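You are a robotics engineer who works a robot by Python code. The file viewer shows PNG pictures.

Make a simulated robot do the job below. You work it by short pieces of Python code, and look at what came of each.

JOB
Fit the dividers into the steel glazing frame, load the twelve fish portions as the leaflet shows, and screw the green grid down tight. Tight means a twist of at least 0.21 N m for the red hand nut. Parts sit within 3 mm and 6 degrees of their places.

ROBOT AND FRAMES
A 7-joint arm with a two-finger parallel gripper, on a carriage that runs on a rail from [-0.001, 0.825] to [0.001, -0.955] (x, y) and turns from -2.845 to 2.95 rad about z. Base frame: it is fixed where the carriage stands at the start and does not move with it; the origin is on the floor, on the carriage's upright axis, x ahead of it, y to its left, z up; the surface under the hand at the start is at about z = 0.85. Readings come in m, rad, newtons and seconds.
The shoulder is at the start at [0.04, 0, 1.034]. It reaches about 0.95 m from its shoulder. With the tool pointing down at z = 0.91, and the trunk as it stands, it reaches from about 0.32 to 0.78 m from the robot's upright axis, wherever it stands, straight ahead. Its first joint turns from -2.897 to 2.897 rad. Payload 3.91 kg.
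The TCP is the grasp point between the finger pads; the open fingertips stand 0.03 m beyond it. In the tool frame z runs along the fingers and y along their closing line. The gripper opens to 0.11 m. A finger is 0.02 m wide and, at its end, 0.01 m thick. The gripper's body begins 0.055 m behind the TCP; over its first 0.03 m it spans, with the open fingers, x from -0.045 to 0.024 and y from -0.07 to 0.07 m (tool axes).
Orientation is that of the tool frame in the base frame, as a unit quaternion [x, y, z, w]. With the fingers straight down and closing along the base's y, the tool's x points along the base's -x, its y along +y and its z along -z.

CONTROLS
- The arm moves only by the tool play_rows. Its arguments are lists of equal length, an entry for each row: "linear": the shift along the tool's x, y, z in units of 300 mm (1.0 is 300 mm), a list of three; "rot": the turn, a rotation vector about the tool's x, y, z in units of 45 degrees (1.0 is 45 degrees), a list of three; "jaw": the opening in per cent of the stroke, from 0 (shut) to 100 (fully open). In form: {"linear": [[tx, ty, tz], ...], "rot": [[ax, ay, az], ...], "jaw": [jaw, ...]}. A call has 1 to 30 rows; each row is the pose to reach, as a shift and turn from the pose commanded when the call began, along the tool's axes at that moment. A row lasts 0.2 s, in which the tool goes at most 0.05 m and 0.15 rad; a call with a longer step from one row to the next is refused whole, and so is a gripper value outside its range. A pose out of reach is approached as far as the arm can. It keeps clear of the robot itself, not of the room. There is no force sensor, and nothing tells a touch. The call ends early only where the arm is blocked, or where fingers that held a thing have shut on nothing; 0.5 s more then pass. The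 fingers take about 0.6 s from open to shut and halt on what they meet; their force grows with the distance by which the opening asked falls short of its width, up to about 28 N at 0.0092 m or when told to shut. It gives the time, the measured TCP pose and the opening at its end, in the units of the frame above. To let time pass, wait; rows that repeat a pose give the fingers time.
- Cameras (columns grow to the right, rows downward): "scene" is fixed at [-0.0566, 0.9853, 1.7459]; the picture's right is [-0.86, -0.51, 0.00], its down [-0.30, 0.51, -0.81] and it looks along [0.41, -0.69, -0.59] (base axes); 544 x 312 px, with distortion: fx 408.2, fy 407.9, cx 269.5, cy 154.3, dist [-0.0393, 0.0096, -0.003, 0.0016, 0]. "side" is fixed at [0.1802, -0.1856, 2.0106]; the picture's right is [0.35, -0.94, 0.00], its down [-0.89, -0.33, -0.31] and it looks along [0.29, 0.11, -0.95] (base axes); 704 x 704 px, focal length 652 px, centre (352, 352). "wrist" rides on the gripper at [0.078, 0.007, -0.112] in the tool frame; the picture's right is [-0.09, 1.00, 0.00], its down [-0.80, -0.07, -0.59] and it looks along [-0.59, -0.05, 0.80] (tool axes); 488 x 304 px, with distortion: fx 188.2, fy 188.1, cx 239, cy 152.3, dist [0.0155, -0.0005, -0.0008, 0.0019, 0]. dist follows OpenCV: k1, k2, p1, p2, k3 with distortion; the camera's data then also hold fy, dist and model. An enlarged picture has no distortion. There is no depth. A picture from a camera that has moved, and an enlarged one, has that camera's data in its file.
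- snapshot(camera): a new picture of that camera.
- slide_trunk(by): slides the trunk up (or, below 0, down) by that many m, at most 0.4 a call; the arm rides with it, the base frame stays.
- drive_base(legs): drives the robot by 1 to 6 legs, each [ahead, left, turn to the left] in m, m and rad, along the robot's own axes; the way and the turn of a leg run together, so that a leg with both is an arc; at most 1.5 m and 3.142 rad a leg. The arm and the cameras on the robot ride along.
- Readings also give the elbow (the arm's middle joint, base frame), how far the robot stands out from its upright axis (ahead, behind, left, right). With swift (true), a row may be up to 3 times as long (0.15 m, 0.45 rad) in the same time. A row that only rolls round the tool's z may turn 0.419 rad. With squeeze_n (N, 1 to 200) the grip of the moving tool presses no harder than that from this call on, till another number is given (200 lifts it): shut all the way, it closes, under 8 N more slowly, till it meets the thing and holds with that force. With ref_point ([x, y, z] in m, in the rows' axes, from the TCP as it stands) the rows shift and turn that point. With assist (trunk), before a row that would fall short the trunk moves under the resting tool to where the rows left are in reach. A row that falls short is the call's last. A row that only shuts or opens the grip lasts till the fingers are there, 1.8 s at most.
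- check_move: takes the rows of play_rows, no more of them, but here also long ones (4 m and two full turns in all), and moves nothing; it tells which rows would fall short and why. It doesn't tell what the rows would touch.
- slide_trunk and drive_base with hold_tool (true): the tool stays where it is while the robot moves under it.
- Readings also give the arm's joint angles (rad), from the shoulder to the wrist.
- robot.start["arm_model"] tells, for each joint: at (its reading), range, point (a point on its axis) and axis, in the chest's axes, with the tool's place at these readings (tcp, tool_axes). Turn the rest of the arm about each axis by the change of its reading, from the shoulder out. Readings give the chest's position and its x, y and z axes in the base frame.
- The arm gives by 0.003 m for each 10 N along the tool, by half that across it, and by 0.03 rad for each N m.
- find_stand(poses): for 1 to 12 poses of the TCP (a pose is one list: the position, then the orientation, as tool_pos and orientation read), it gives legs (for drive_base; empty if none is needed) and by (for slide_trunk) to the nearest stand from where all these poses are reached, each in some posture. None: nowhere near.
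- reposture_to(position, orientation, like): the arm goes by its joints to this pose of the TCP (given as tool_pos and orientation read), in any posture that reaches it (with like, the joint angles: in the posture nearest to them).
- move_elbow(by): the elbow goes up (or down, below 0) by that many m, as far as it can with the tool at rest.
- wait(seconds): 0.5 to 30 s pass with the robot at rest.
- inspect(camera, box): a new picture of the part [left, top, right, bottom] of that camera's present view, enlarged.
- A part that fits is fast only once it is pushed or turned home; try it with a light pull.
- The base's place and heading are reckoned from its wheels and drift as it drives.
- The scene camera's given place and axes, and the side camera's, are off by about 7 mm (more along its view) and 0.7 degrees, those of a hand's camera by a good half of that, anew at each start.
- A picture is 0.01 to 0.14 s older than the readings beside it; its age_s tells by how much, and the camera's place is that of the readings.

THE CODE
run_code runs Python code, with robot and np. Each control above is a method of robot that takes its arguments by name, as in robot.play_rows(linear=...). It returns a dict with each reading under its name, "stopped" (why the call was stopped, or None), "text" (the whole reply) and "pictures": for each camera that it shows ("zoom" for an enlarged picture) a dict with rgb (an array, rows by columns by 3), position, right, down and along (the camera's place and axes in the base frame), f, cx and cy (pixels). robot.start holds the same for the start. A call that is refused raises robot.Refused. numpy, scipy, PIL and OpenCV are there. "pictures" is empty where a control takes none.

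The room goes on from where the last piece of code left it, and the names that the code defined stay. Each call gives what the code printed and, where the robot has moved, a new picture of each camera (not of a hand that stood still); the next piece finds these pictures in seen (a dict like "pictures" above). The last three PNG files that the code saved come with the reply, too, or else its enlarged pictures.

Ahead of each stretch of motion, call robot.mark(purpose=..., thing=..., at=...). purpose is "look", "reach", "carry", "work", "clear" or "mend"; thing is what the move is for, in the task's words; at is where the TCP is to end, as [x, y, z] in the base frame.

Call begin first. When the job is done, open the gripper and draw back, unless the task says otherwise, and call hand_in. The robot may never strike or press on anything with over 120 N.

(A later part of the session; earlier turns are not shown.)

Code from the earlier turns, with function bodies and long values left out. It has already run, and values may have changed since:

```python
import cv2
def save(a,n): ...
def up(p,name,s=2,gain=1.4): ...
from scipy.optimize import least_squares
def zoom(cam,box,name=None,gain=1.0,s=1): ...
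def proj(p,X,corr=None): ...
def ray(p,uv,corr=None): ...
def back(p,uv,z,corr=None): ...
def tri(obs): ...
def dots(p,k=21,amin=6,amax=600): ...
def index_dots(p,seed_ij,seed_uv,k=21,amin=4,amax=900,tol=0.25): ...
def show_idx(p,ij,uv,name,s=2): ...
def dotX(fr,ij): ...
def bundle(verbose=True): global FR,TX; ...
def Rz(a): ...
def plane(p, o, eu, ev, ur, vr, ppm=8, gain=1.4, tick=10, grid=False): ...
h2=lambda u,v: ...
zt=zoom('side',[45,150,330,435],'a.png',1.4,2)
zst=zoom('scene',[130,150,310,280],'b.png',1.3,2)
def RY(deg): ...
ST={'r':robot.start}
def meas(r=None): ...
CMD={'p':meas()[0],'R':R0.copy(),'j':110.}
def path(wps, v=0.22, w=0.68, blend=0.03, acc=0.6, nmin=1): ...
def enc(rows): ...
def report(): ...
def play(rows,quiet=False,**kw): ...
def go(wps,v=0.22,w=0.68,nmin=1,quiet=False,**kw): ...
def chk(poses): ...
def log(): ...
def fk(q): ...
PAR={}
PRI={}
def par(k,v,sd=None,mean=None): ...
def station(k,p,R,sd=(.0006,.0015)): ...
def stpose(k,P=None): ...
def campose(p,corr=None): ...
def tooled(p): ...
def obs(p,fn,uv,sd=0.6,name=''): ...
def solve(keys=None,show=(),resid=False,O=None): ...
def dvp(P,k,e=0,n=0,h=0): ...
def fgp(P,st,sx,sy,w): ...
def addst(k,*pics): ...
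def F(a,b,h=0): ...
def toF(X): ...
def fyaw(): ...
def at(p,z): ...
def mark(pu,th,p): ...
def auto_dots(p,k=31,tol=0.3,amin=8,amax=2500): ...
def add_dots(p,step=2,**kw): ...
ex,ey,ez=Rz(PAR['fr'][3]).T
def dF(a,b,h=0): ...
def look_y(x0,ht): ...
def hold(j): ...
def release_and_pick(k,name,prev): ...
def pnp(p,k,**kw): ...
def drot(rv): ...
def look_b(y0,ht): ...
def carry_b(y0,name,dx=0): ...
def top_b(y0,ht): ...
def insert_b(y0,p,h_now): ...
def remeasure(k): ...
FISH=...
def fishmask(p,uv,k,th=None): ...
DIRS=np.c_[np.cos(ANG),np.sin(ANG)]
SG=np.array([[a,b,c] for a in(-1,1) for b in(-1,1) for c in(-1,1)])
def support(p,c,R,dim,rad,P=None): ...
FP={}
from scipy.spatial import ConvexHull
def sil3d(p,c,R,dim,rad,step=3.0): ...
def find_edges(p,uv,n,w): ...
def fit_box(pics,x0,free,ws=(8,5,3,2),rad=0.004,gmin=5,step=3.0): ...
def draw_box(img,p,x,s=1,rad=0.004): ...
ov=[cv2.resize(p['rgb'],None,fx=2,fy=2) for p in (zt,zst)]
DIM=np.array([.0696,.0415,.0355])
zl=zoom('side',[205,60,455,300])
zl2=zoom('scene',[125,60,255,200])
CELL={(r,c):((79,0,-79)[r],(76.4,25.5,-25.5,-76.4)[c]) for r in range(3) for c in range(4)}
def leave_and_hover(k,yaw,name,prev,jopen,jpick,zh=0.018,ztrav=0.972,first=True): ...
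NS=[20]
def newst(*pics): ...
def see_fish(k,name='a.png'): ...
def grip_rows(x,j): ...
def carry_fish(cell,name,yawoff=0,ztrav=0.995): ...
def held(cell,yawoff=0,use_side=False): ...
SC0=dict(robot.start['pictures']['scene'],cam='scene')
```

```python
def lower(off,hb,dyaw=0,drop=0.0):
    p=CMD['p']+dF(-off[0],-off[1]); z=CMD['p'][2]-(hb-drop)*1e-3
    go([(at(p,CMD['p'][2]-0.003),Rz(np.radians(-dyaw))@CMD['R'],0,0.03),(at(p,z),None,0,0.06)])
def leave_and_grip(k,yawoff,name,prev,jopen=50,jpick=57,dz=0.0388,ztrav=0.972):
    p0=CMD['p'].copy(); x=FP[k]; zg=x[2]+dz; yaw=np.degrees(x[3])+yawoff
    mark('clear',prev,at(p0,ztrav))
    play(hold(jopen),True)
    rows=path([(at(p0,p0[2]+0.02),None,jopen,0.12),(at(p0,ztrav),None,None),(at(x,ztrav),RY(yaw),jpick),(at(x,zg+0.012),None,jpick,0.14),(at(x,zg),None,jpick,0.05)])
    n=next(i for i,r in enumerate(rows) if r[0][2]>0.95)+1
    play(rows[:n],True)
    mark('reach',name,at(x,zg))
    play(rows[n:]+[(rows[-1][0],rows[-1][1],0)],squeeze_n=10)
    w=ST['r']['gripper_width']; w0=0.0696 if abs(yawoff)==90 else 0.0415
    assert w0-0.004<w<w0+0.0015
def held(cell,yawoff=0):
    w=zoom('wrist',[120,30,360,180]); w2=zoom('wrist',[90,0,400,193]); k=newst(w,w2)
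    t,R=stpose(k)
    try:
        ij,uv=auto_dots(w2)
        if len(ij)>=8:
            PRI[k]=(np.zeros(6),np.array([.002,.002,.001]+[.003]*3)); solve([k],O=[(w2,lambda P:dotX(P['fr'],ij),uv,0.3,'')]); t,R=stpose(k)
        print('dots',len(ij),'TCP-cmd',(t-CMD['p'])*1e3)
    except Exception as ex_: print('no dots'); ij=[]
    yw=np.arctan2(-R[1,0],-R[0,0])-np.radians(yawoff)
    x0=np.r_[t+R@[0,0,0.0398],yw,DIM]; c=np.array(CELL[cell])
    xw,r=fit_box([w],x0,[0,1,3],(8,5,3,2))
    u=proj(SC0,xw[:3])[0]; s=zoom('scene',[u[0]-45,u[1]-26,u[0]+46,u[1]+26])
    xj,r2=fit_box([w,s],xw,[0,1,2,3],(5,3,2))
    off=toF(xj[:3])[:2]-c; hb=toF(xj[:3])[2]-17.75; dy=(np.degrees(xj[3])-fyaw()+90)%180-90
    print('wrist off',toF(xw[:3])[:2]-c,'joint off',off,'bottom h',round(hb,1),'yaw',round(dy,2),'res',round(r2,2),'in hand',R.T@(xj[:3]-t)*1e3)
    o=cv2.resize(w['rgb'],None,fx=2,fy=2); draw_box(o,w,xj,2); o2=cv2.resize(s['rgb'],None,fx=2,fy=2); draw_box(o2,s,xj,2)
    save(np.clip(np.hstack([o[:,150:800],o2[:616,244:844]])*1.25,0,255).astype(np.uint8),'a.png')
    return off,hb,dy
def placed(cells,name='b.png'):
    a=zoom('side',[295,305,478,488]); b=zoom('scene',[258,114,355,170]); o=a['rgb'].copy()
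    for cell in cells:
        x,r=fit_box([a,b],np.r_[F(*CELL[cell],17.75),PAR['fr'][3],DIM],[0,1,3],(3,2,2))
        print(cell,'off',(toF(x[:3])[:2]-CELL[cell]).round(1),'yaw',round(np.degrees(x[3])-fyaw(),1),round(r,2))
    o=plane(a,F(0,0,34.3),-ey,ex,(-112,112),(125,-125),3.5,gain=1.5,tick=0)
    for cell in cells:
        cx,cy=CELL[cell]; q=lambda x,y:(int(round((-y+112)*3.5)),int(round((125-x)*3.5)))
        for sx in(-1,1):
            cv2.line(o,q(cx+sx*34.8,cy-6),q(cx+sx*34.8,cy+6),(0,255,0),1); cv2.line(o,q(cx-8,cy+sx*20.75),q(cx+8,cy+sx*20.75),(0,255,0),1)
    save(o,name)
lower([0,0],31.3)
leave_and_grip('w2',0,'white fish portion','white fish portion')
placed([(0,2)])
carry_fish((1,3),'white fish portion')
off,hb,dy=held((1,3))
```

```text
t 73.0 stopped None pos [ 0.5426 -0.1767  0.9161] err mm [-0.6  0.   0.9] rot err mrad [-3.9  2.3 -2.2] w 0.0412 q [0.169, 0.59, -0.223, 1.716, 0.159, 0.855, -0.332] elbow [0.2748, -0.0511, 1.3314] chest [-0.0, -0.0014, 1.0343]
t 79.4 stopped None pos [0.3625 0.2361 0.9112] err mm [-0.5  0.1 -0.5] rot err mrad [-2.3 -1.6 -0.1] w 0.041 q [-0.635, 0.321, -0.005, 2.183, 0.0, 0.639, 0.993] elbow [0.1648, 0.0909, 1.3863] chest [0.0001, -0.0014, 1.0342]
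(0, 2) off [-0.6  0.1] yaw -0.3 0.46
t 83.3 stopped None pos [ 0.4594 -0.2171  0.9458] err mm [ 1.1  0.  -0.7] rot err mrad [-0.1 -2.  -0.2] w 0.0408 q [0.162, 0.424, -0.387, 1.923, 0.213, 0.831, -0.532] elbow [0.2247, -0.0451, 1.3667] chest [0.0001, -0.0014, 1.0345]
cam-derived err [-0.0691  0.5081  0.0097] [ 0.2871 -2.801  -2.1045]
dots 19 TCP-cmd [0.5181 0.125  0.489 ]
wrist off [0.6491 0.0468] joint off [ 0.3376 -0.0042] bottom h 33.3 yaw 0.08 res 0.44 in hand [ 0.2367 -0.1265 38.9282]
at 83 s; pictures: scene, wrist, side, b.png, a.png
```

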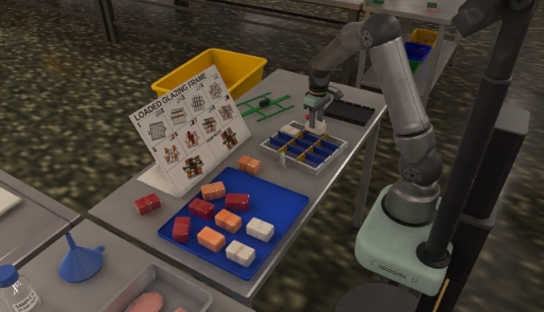

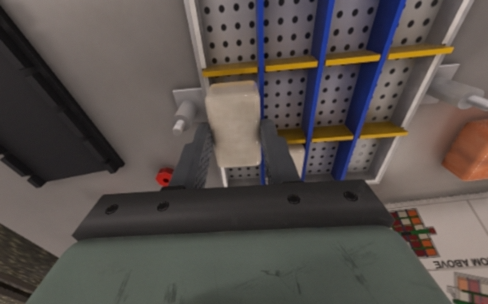

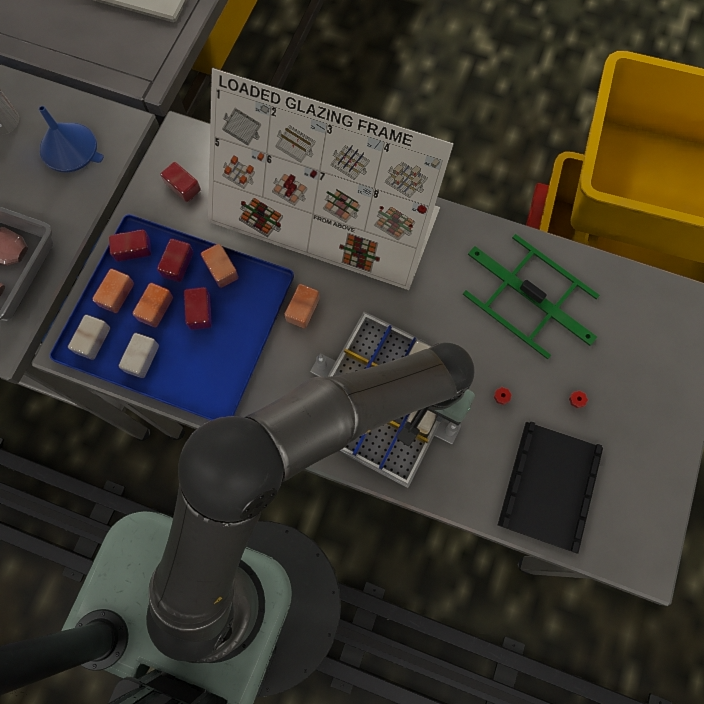

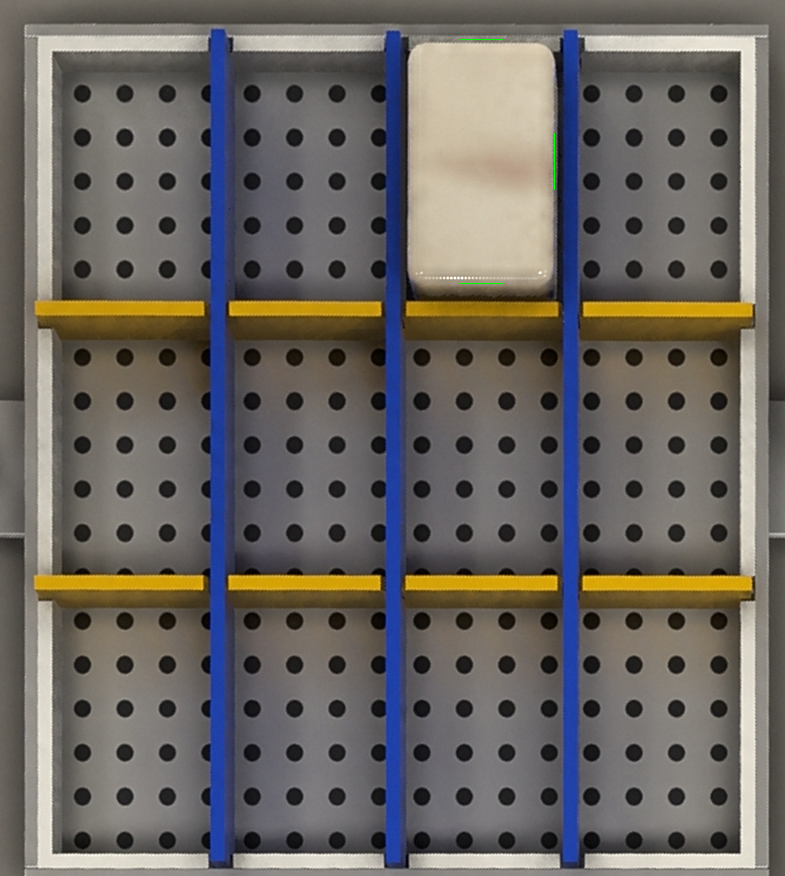

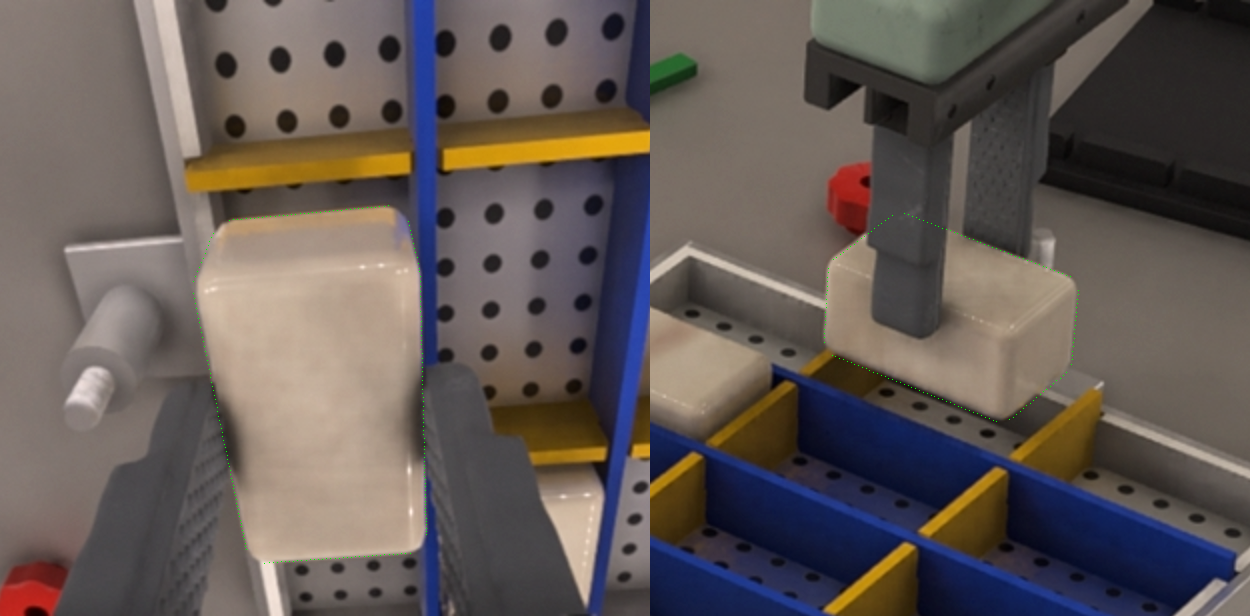

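```python
def safe_lower(off,hb,dy,drop=0.0):
    assert np.abs(off).max()<3 and 29<hb<36 and abs(dy)<2.5
    lower(off*0.7,hb,dy if abs(dy)>0.6 else 0,drop)
W='white fish portion'
safe_lower(off,hb,dy)
leave_and_grip('w3',0,W,W); placed([(1,3)])
carry_fish((2,1),W); off,hb,dy=held((2,1)); safe_lower(off,hb,dy)
leave_and_grip('w4',0,W,W); placed([(0,2),(1,3),(2,1)])
carry_fish((1,0),W); off,hb,dy=held((1,0))
```

```text
t 84.8 stopped None pos [ 0.4583 -0.2178  0.9137] err mm [ 0.2 -0.7  0.5] rot err mrad [-2.1 -1.9 -2.2] w 0.0408 q [0.183, 0.48, -0.363, 1.948, 0.243, 0.752, -0.557] elbow [0.2421, -0.0526, 1.3533] chest [0.0001, -0.0014, 1.0345]
t 91.3 stopped None pos [0.3806 0.3039 0.9099] err mm [-0.7  1.  -1.8] rot err mrad [-2.   2.  -0.7] w 0.041 q [-0.757, 0.431, -0.038, 1.998, 0.023, 0.716, 0.686] elbow [0.1796, 0.1321, 1.3631] chest [0.0001, -0.0014, 1.0343]
(1, 3) off [0.5 0.4] yaw 0.0 0.37
t 95.0 stopped None pos [ 0.3928 -0.1062  0.9458] err mm [-0.2 -0.2 -0.7] rot err mrad [-0.3 -4.  -0.2] w 0.041 q [-0.094, 0.199, -0.421, 2.251, 0.124, 0.709, -0.284] elbow [0.1487, -0.009, 1.3976] chest [0.0001, -0.0014, 1.0343]
cam-derived err [-1.3742  0.5421 -1.1474] [ 0.3465 -0.763   1.3898]
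dots 10 TCP-cmd [ 0.6584 -0.4482  0.0514]
wrist off [ 1.6182 -0.4159] joint off [ 1.1159 -0.5658] bottom h 33.2 yaw 0.05 res 0.29 in hand [-0.3149 -0.2051 38.6294]
t 96.5 stopped None pos [ 0.393  -0.1063  0.9123] err mm [ 0.8 -0.8 -1. ] rot err mrad [-0.1 -2.  -0.2] w 0.041 q [-0.105, 0.278, -0.438, 2.283, 0.204, 0.613, -0.36] elbow [0.1782, -0.0026, 1.3914] chest [-0.0002, 0.0004, 1.0347]
t 103.2 stopped None pos [0.3826 0.4052 0.9109] err mm [ 1.4  1.3 -0.8] rot err mrad [-2.  -4.   3.1] w 0.0408 q [-0.904, 0.578, -0.045, 1.733, 0.031, 0.831, 0.84] elbow [0.19, 0.1843, 1.3281] chest [-0.001, 0.0001, 1.0345]
(0, 2) off [-0.6  0.1] yaw -0.2 0.48
(1, 3) off [0.5 0.4] yaw 0.0 0.51
(2, 1) off [0.2 0.2] yaw -0.0 0.49
t 107.2 stopped None pos [ 0.4793 -0.0648  0.9472] err mm [1.5 0.8 0.7] rot err mrad [ 3.9 -2.3 -2.2] w 0.0407 q [-0.148, 0.358, -0.353, 2.019, 0.178, 0.789, -0.178] elbow [0.207, 0.0111, 1.3779] chest [-0.0001, 0.0001, 1.0361]
cam-derived err [-1.2797  0.0109 -0.2161] [ 4.5328 -0.781  -2.3653]
dots 15 TCP-cmd [0.5704 0.4417 0.2167]
wrist off [-0.6894  0.6749] joint off [-0.8703  0.6923] bottom h 32.7 yaw -0.24 res 0.49 in hand [ 1.4342  0.1377 39.3119]
at 107 s; pictures: scene, wrist, side, b.png, a.png
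```

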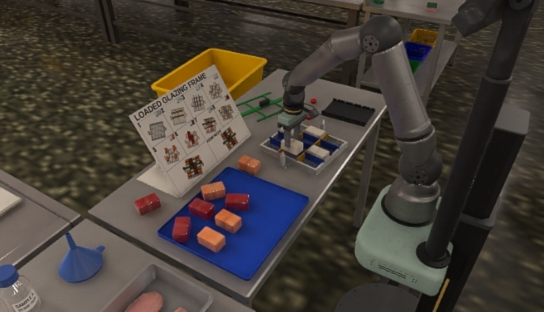

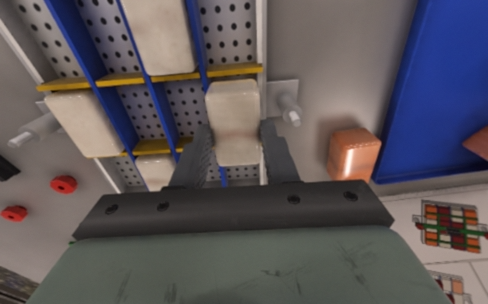

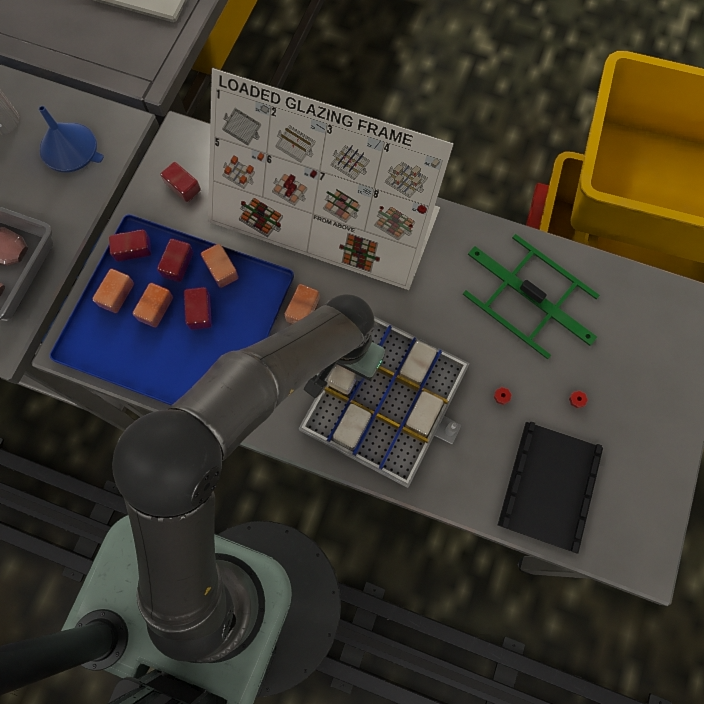

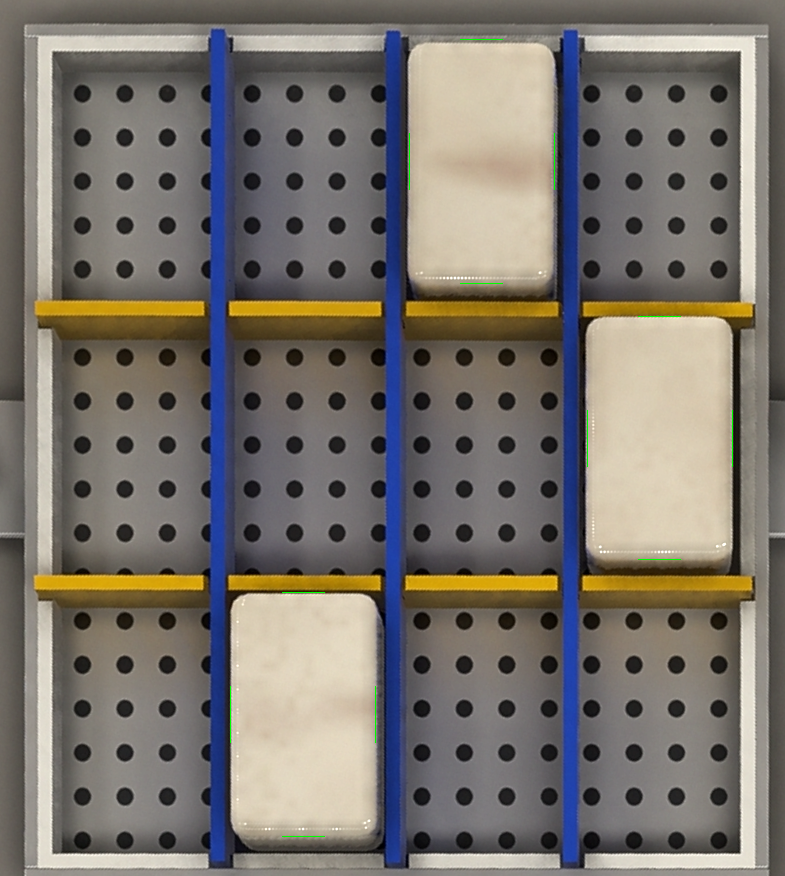

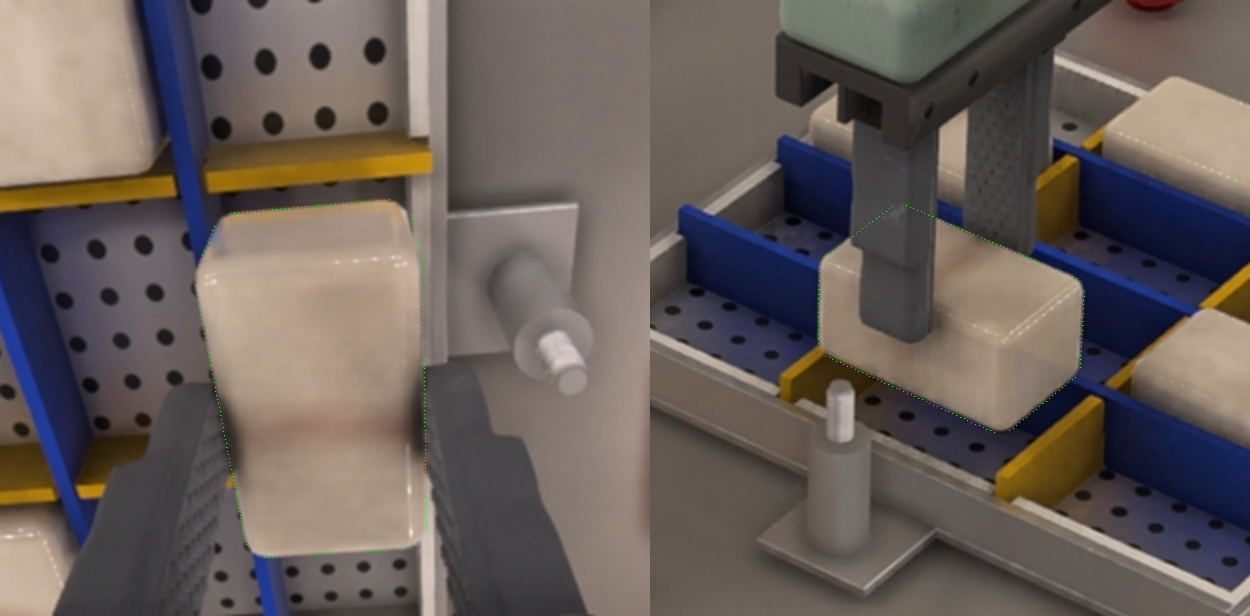

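```python
O='orange fish portion'
safe_lower(off,hb,dy)
leave_and_grip('o1',0,O,W)
carry_fish((0,0),O,ztrav=0.985); off,hb,dy=held((0,0)); safe_lower(off,hb,dy)
leave_and_grip('o4',0,O,O); placed([(1,0),(0,0)])
carry_fish((2,3),O); off,hb,dy=held((2,3)); safe_lower(off,hb,dy)
leave_and_grip('o2',0,O,O,dz=0.0408); placed([(1,0),(0,0),(2,3)])
carry_fish((0,3),O); off,hb,dy=held((0,3))
```

```text
t 108.5 stopped None pos [ 0.4799 -0.0661  0.9133] err mm [ 1.6  0.  -0.5] rot err mrad [ 3.9 -2.3 -2.2] w 0.0407 q [-0.126, 0.419, -0.33, 2.042, 0.209, 0.71, -0.208] elbow [0.2268, 0.0093, 1.3661] chest [-0.0, 0.0001, 1.0362]
t 113.6 stopped None pos [0.5768 0.0626 0.9073] err mm [ 0.6  1.  -0.5] rot err mrad [ 2.  -2.  -2.4] w 0.0409 q [-0.29, 0.618, -0.239, 1.698, 0.187, 0.845, 0.01] elbow [0.2818, 0.0623, 1.32] chest [-0.0001, 0.0001, 1.0361]
t 116.0 stopped None pos [ 0.5556 -0.0764  0.9453] err mm [-0.6 -0.8 -1.2] rot err mrad [ 2.  -0.1 -0.2] w 0.0412 q [-0.099, 0.529, -0.325, 1.742, 0.209, 0.906, -0.185] elbow [0.2637, 0.0103, 1.3455] chest [-0.0, 0.0001, 1.0356]
cam-derived err [-1.0264  0.4561 -0.772 ] [ 4.7529  1.2163 -0.4277]
dots 16 TCP-cmd [-0.2308  0.1428 -0.6654]
wrist off [-0.8473  0.2488] joint off [-0.9391 -0.0002] bottom h 31.6 yaw 0.15 res 0.51 in hand [ 0.5997 -0.1733 39.4702]
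t 117.3 stopped None pos [ 0.5558 -0.0752  0.9144] err mm [-1.   0.5 -0.5] rot err mrad [ 2.  -0.1 -0.2] w 0.0412 q [-0.087, 0.578, -0.307, 1.761, 0.227, 0.838, -0.199] elbow [0.2798, 0.0098, 1.3307] chest [-0.0, 0.0001, 1.0356]
t 123.2 stopped None pos [0.5972 0.2381 0.9127] err mm [ 0.2 -0.3  1. ] rot err mrad [-0.1 -4.5  1.6] w 0.0411 q [-0.424, 0.747, -0.031, 1.415, 0.026, 0.976, -0.508] elbow [0.2994, 0.1165, 1.2851] chest [0.0006, -0.0001, 1.0351]
(1, 0) off [-0.2 -0.1] yaw -0.0 0.26
(0, 0) off [-0.2  0.3] yaw -0.0 0.28
t 127.2 stopped None pos [ 0.3797 -0.2073  0.9464] err mm [-0.3 -0.2 -0.1] rot err mrad [ 1.7 -4.1 -0.2] w 0.0409 q [0.131, 0.269, -0.469, 2.168, 0.182, 0.738, -0.59] elbow [0.1697, -0.0331, 1.3931] chest [0.0005, -0.0004, 1.0358]
cam-derived err [-1.4681 -1.2745 -0.2628] [-0.1627 -0.4506 -1.5901]
dots 6 TCP-cmd [-0.3461 -0.3044 -0.0726]
wrist off [-1.2201 -0.4029] joint off [-1.1649 -0.4299] bottom h 31.5 yaw 0.04 res 0.47 in hand [ 0.8952 -0.1015 40.22  ]
t 128.6 stopped None pos [ 0.3804 -0.2071  0.9141] err mm [-0.4 -0.2 -0.9] rot err mrad [ 1.7 -4.1 -0.2] w 0.0409 q [0.159, 0.339, -0.44, 2.187, 0.234, 0.656, -0.634] elbow [0.1939, -0.0409, 1.382] chest [0.0004, -0.0004, 1.0358]
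t 135.3 stopped None pos [0.4803 0.3217 0.915 ] err mm [ 1.  -0.3  1.3] rot err mrad [0. 2. 2.] w 0.0412 q [-0.7, 0.609, -0.098, 1.674, 0.073, 0.866, 0.618] elbow [0.2316, 0.1548, 1.3272] chest [-0.0004, -0.0006, 1.0336]
(1, 0) off [-0.2 -0.1] yaw -0.0 0.27
(0, 0) off [-0.1  0.3] yaw 0.0 0.27
(2, 3) off [0.4 0.6] yaw -0.0 0.29
t 139.6 stopped None pos [ 0.5359 -0.227   0.9457] err mm [-0.8  0.2 -0.8] rot err mrad [ 1.9 -2.1 -0.2] w 0.0409 q [0.206, 0.579, -0.309, 1.651, 0.209, 0.944, -0.463] elbow [0.2718, -0.0594, 1.3332] chest [-0.0003, -0.0006, 1.0341]
cam-derived err [-1.7122 -0.3387 -1.3078] [ 2.7897 -1.8143 -0.7848]
dots 12 TCP-cmd [-1.165   0.3357  0.2563]
wrist off [-3.0595  0.029 ] joint off [-2.3994  0.2356] bottom h 29.9 yaw 0.1 res 0.43 in hand [ 1.2437 -0.0416 42.0855]
at 140 s; pictures: scene, wrist, side, b.png, a.png
```

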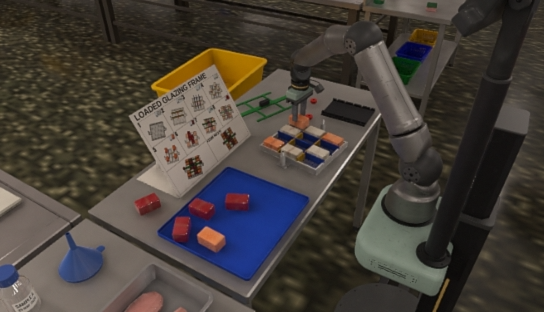

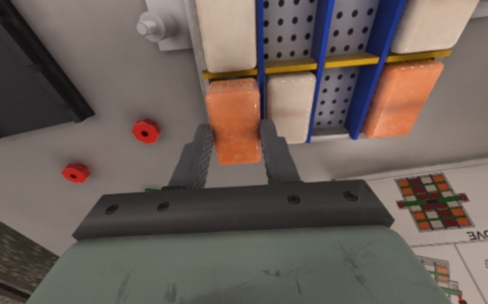

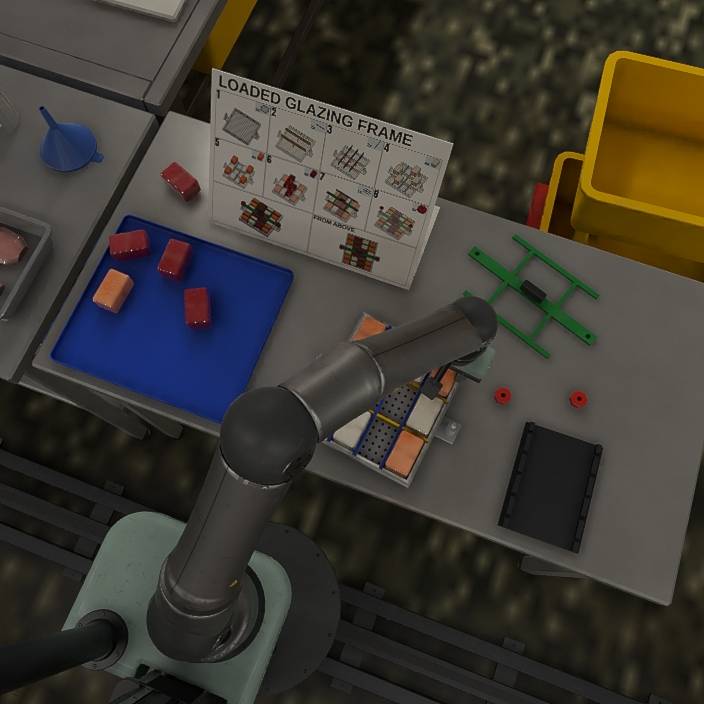

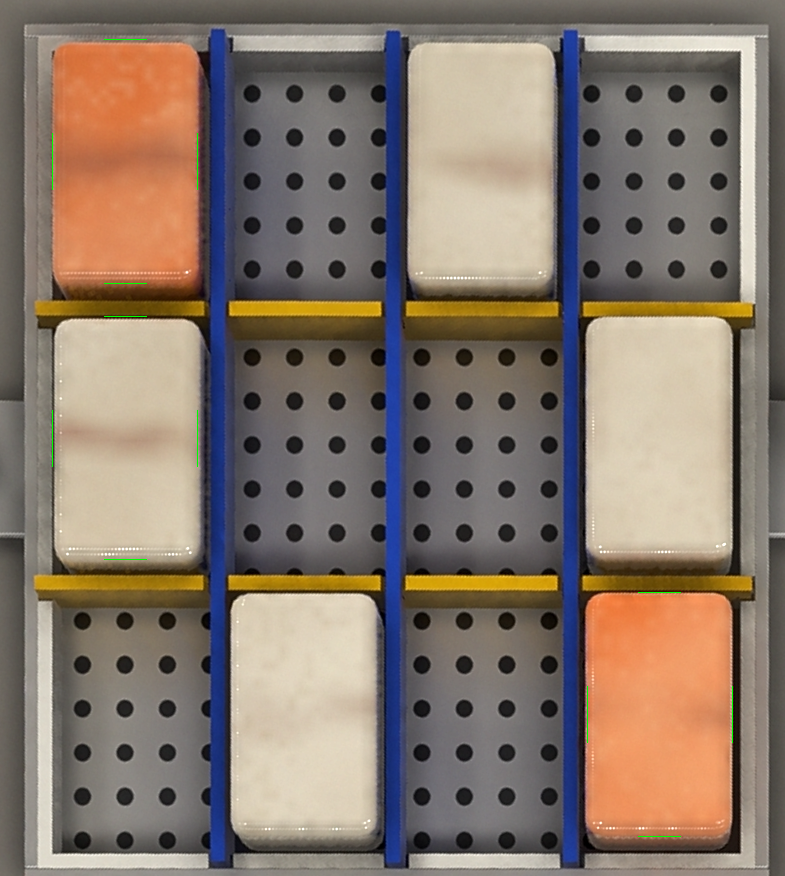

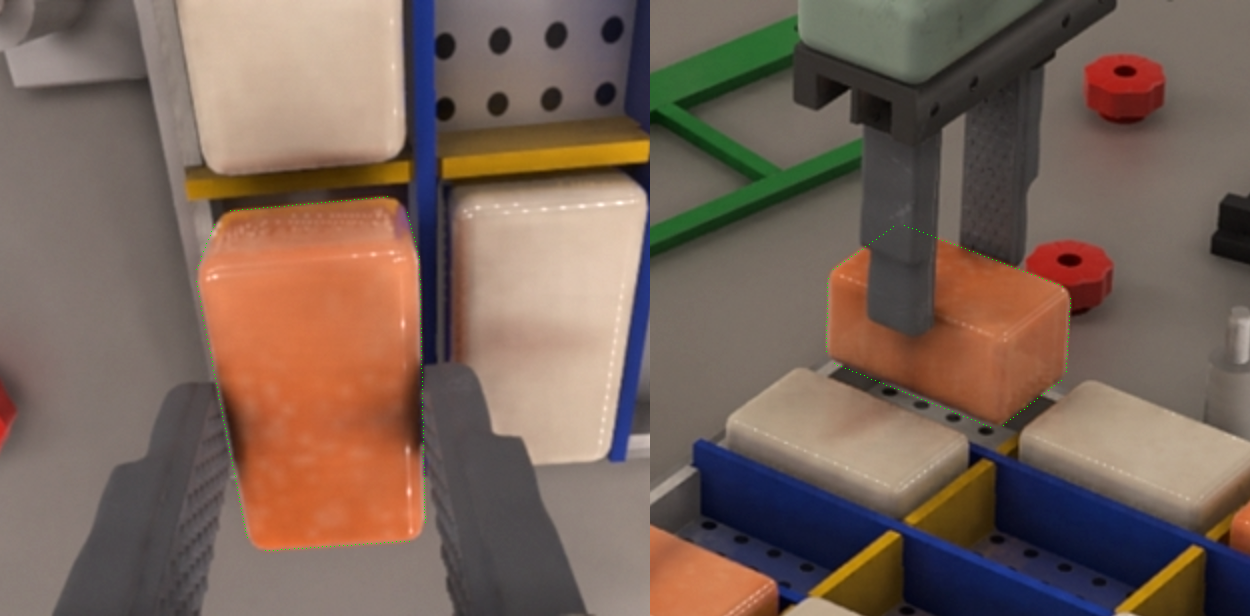

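```python
def lower_tight(off,hb,dy):
    assert np.abs(off).max()<3.5 and 28<hb<36 and abs(dy)<2.5
    drop=hb-(CMD['p'][2]-0.9223)*1e3; print('settles',round(drop,1),'mm')
    lower(off*0.85,hb,dy if abs(dy)>0.6 else 0,drop)
lower_tight(off,hb,dy)
leave_and_grip('o3',0,O,O,jopen=49,dz=0.0406); placed([(0,3),(0,2)])
carry_fish((2,0),O); off,hb,dy=held((2,0))
```

```text
settles 5.7 mm
t 140.9 stopped None pos [ 0.5382 -0.2283  0.9236] err mm [-0.5 -0.6  1.3] rot err mrad [ 1.9 -2.1 -0.2] w 0.0409 q [0.213, 0.618, -0.298, 1.66, 0.222, 0.897, -0.469] elbow [0.2835, -0.0635, 1.3217] chest [-0.0004, -0.0006, 1.0341]
t 148.3 stopped None pos [0.4785 0.4043 0.9136] err mm [-0.7  0.3  0.1] rot err mrad [-2.  -1.9  0.8] w 0.0411 q [-0.813, 0.728, -0.105, 1.456, 0.08, 0.963, 0.74] elbow [0.2367, 0.2003, 1.2909] chest [-0.0004, -0.0006, 1.0337]
(0, 3) off [-0.   0.5] yaw 0.1 1.34
(0, 2) off [-0.3  0.3] yaw -0.5 0.62
t 152.4 stopped None pos [ 0.3985 -0.0562  0.9474] err mm [-0.9 -0.7  0.9] rot err mrad [ 2.  -0.1 -0.2] w 0.0408 q [-0.25, 0.187, -0.436, 2.269, 0.122, 0.707, -0.147] elbow [0.147, 0.0068, 1.4003] chest [-0.0003, -0.0005, 1.0339]
cam-derived err [-0.9476  0.2878  0.3714] [0.9456 2.7868 2.2205]
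dots 5 TCP-cmd [-0.3782 -0.0825  0.2543]
wrist off [-0.7029  0.369 ] joint off [-0.4568 -0.1085] bottom h 31.4 yaw -0.59 res 0.61 in hand [ 0.0677  0.0007 40.6141]
at 152 s; pictures: scene, wrist, side, b.png, a.png
```

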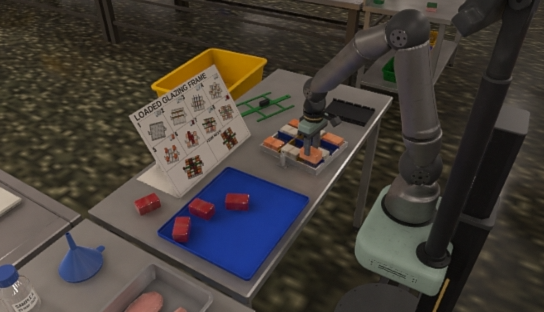

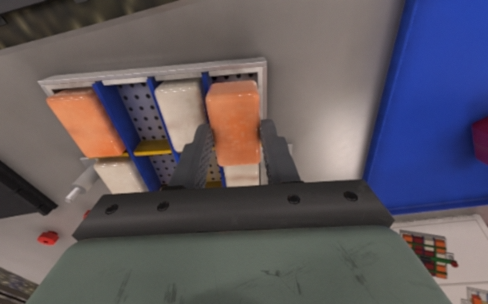

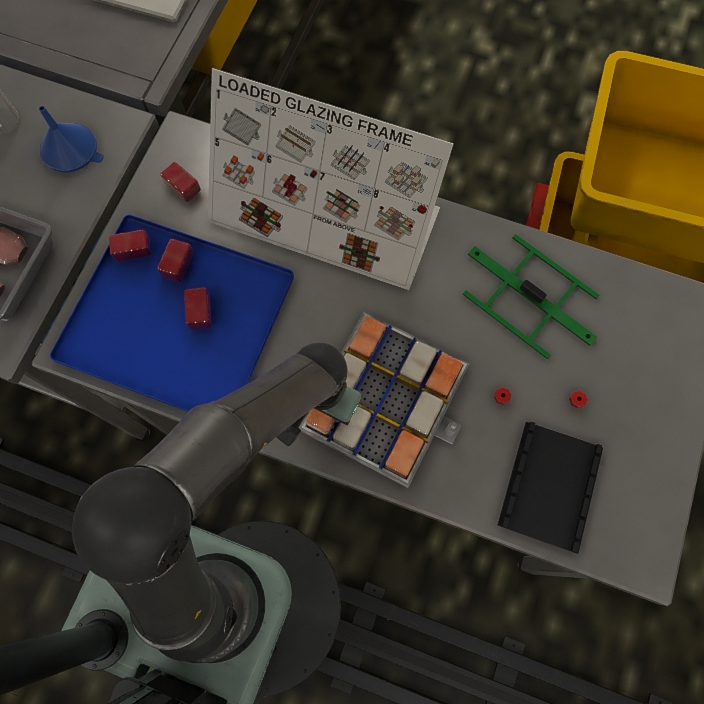

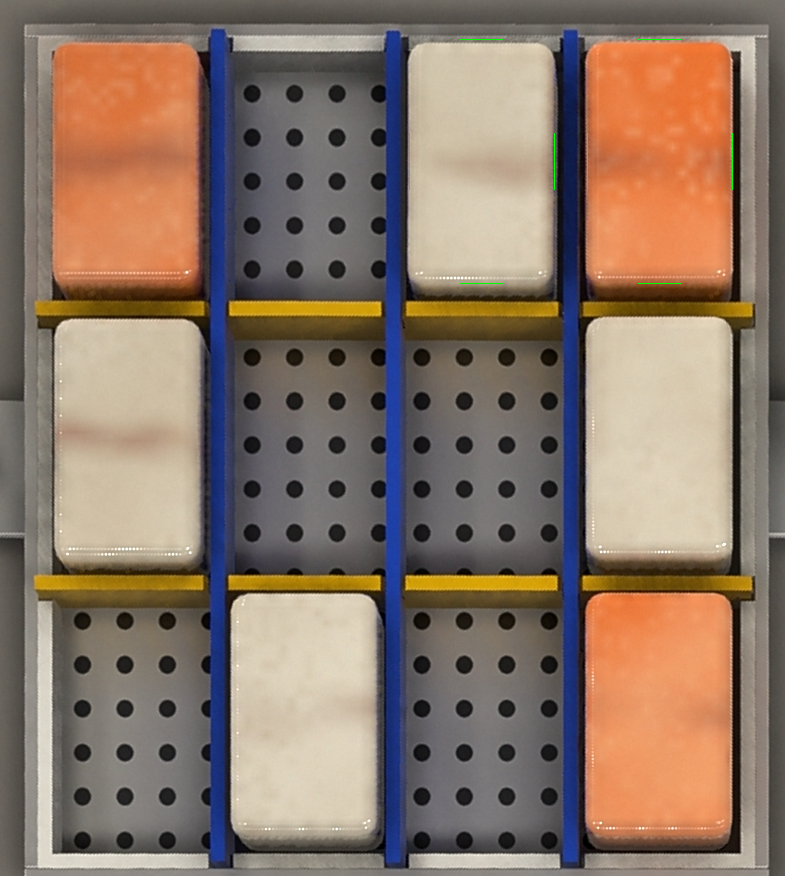

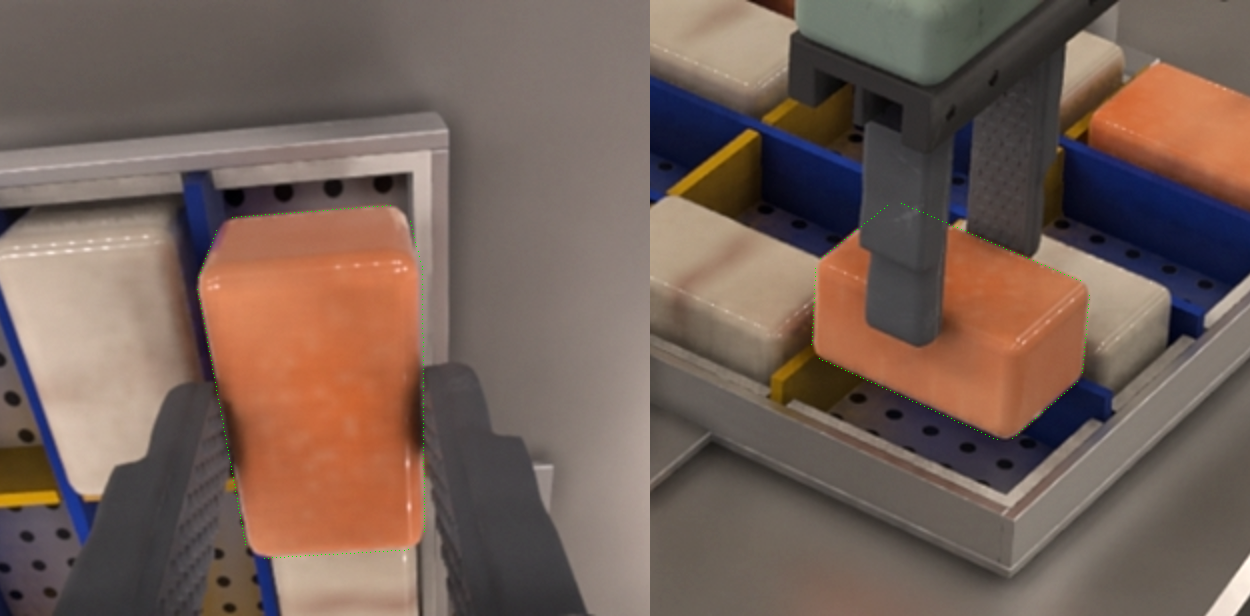

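```python
RD='red fish portion'
lower_tight(off,hb,dy)
leave_and_grip('r1',-90,RD,O,jopen=49,jpick=85); placed([(2,0),(2,1)])
carry_fish((2,2),RD,-90); off,hb,dy=held((2,2),-90)
```

```text
settles 7.2 mm
t 153.7 stopped None pos [ 0.3989 -0.0572  0.9222] err mm [-0.9 -1.7 -0.1] rot err mrad [ 2.  -0.1 -0.2] w 0.0408 q [-0.227, 0.244, -0.417, 2.288, 0.168, 0.637, -0.187] elbow [0.164, 0.0138, 1.3917] chest [-0.0004, -0.0006, 1.0339]
t 159.5 stopped None pos [0.502  0.239  0.9114] err mm [-0.5 -2.1 -0.3] rot err mrad [-2.1 -3.4 -4.3] w 0.0686 q [-0.759, 0.588, -0.367, 1.77, 0.269, 0.833, 1.363] elbow [0.2235, 0.1561, 1.3292] chest [0.0003, -0.0, 1.0345]
(2, 0) off [0.2 0.5] yaw 0.1 0.25
(2, 1) off [ 0.3 -0.1] yaw -0.0 0.48
t 163.2 stopped None pos [ 0.3865 -0.1576  0.9472] err mm [ 0.  -1.   0.7] rot err mrad [-1.1  4.3  3.4] w 0.0685 q [-0.258, 0.278, -0.761, 2.215, 0.278, 0.747, 1.005] elbow [0.1756, 0.0091, 1.3919] chest [0.0003, -0.0001, 1.0332]
cam-derived err [ 0.8108  0.4488 -0.4607] [-0.8681  4.2823  2.9955]
dots 12 TCP-cmd [-0.0816 -0.5787 -1.1619]
wrist off [-0.6404 -0.0105] joint off [-0.3299  0.3078] bottom h 31.8 yaw -0.23 res 0.74 in hand [ 0.9038 -0.2607 38.7858]
at 163 s; pictures: scene, wrist, side, b.png, a.png
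```

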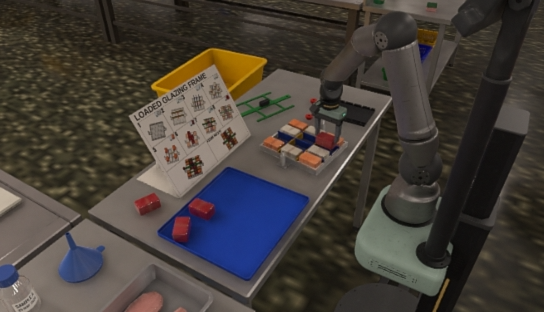

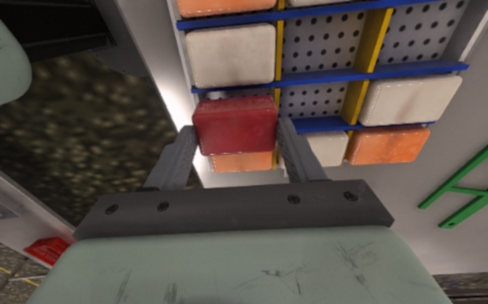

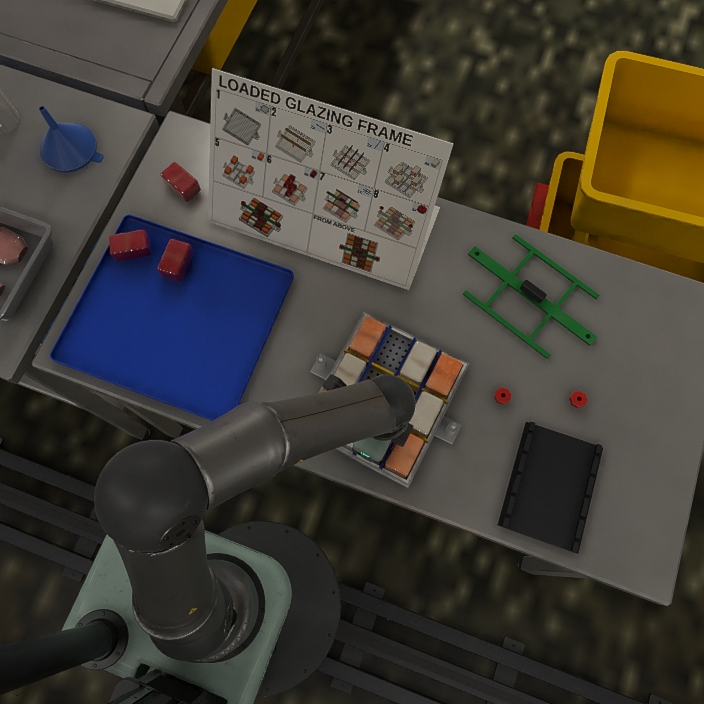

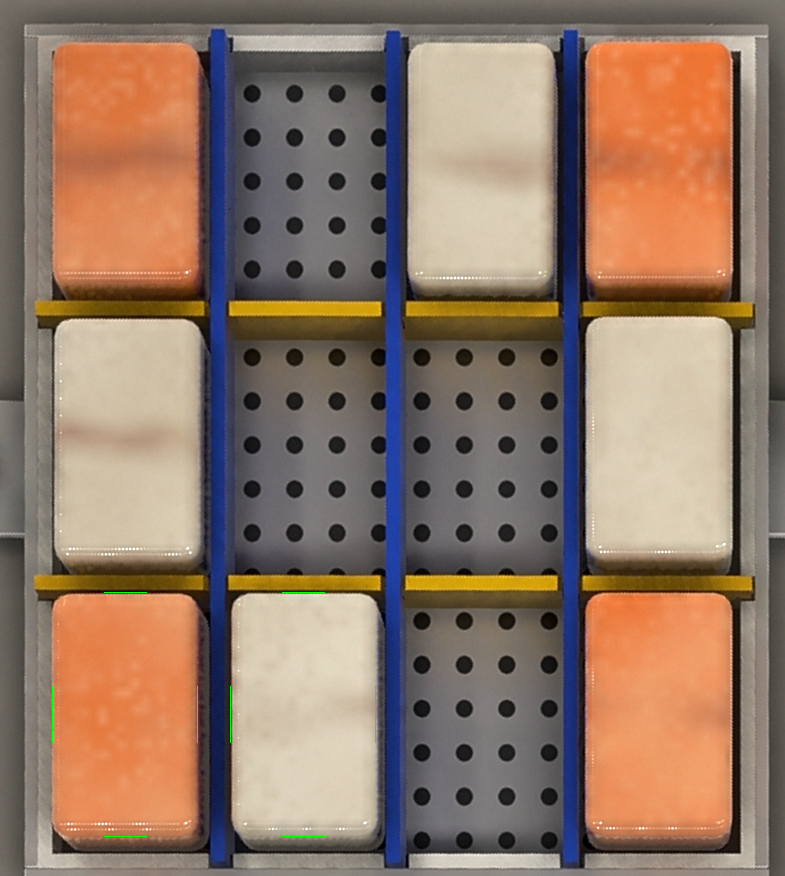

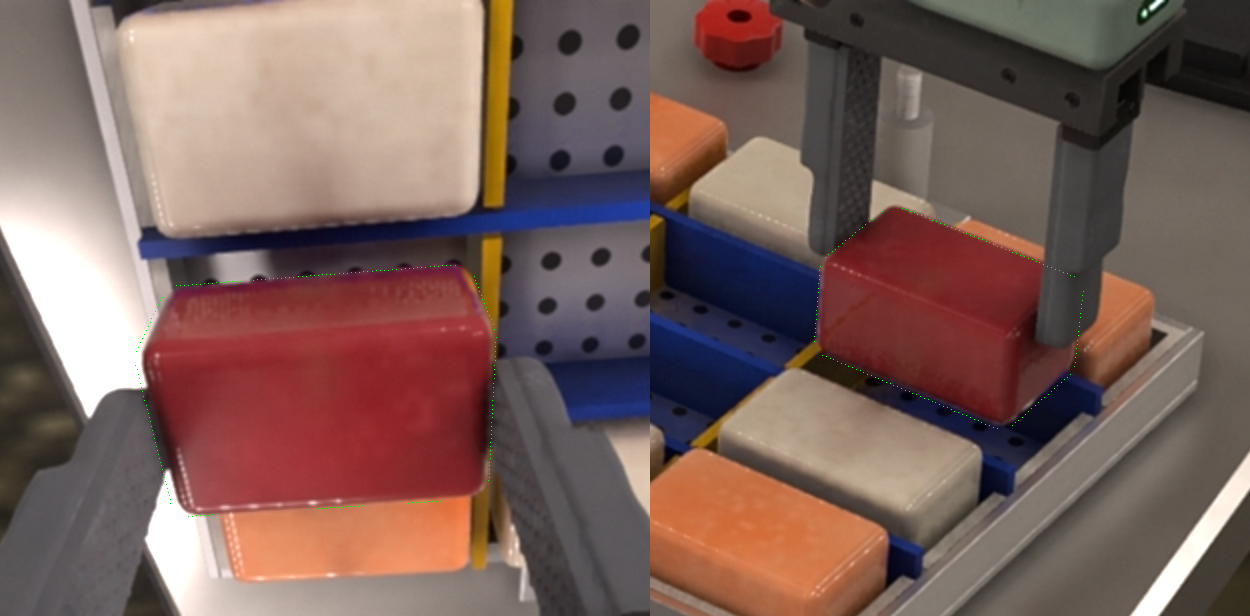

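```python
safe_lower(off,hb+0.4,dy)
leave_and_grip('r2',-90,RD,RD,jopen=79,jpick=85); placed([(2,2)])
carry_fish((0,1),RD,-90); off,hb,dy=held((0,1),-90); safe_lower(off,hb+0.3,dy)
leave_and_grip('r3',0,RD,RD,jopen=79,jpick=57,dz=0.0408); placed([(2,2),(0,1)])
carry_fish((1,2),RD); off,hb,dy=held((1,2))
```

```text
t 164.4 stopped None pos [ 0.3864 -0.1559  0.9126] err mm [-0.3  0.9 -1.7] rot err mrad [-1.1  4.3  3.4] w 0.0685 q [-0.201, 0.351, -0.707, 2.241, 0.363, 0.668, 0.929] elbow [0.1962, 0.0083, 1.3807] chest [0.0005, -0.0001, 1.0332]
t 171.2 stopped None pos [0.5772 0.3223 0.912 ] err mm [-0.2  0.2  0.3] rot err mrad [2.7 2.9 0.5] w 0.0684 q [-0.791, 0.845, -0.429, 1.314, 0.368, 1.063, 1.824] elbow [0.2677, 0.2071, 1.2615] chest [0.0004, -0.0001, 1.0334]
(2, 2) off [-0.5  0.3] yaw 0.3 0.39
t 174.9 stopped None pos [ 0.5498 -0.1286  0.9456] err mm [ 0.1 -2.5 -0.9] rot err mrad [-1.7 -4.1  1.9] w 0.0683 q [-0.187, 0.581, -0.581, 1.731, 0.382, 0.941, 1.152] elbow [0.2754, 0.0236, 1.3354] chest [0.0005, -0.0001, 1.0331]
cam-derived err [-1.4518 -0.5063  0.2131] [-0.7436 -2.6069 -1.2003]
no dots
wrist off [-0.8526 -0.8782] joint off [-0.53   -0.5571] bottom h 32.5 yaw -0.3 res 0.78 in hand [ 0.0794 -0.3996 39.1462]
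t 176.4 stopped None pos [ 0.5509 -0.1251  0.9135] err mm [ 0.8  0.7 -0.2] rot err mrad [-3.  -2.6  1.9] w 0.0683 q [-0.169, 0.63, -0.555, 1.752, 0.414, 0.876, 1.131] elbow [0.2894, 0.0242, 1.3228] chest [0.0004, -0.0001, 1.0331]
t 183.1 stopped None pos [0.5753 0.4182 0.9128] err mm [-0.1  0.9 -0.9] rot err mrad [ 1.7 -1.   1.3] w 0.0411 q [-0.81, 0.976, -0.314, 1.011, 0.279, 1.192, 1.543] elbow [0.2785, 0.2352, 1.2183] chest [0.0004, -0.0001, 1.0332]
(2, 2) off [-0.6 -0.3] yaw 0.3 0.29
(0, 1) off [-0.5  0.6] yaw -0.1 0.48
t 187.8 stopped None pos [ 0.4653 -0.1668  0.9449] err mm [ 0.5 -0.2 -1.6] rot err mrad [-2.3 -3.9 -2.2] w 0.0408 q [0.038, 0.394, -0.403, 1.976, 0.209, 0.81, -0.429] elbow [0.2189, -0.0225, 1.3722] chest [0.0005, -0.0001, 1.0336]
cam-derived err [-0.8086  0.0447  0.2352] [-0.5054 -0.3479 -0.6715]
no dots
wrist off [0.0604 0.2946] joint off [ 0.3241 -0.1505] bottom h 30.8 yaw 0.01 res 0.73 in hand [-0.3471 -0.1014 40.6985]
at 188 s; pictures: scene, wrist, side, b.png, a.png
```

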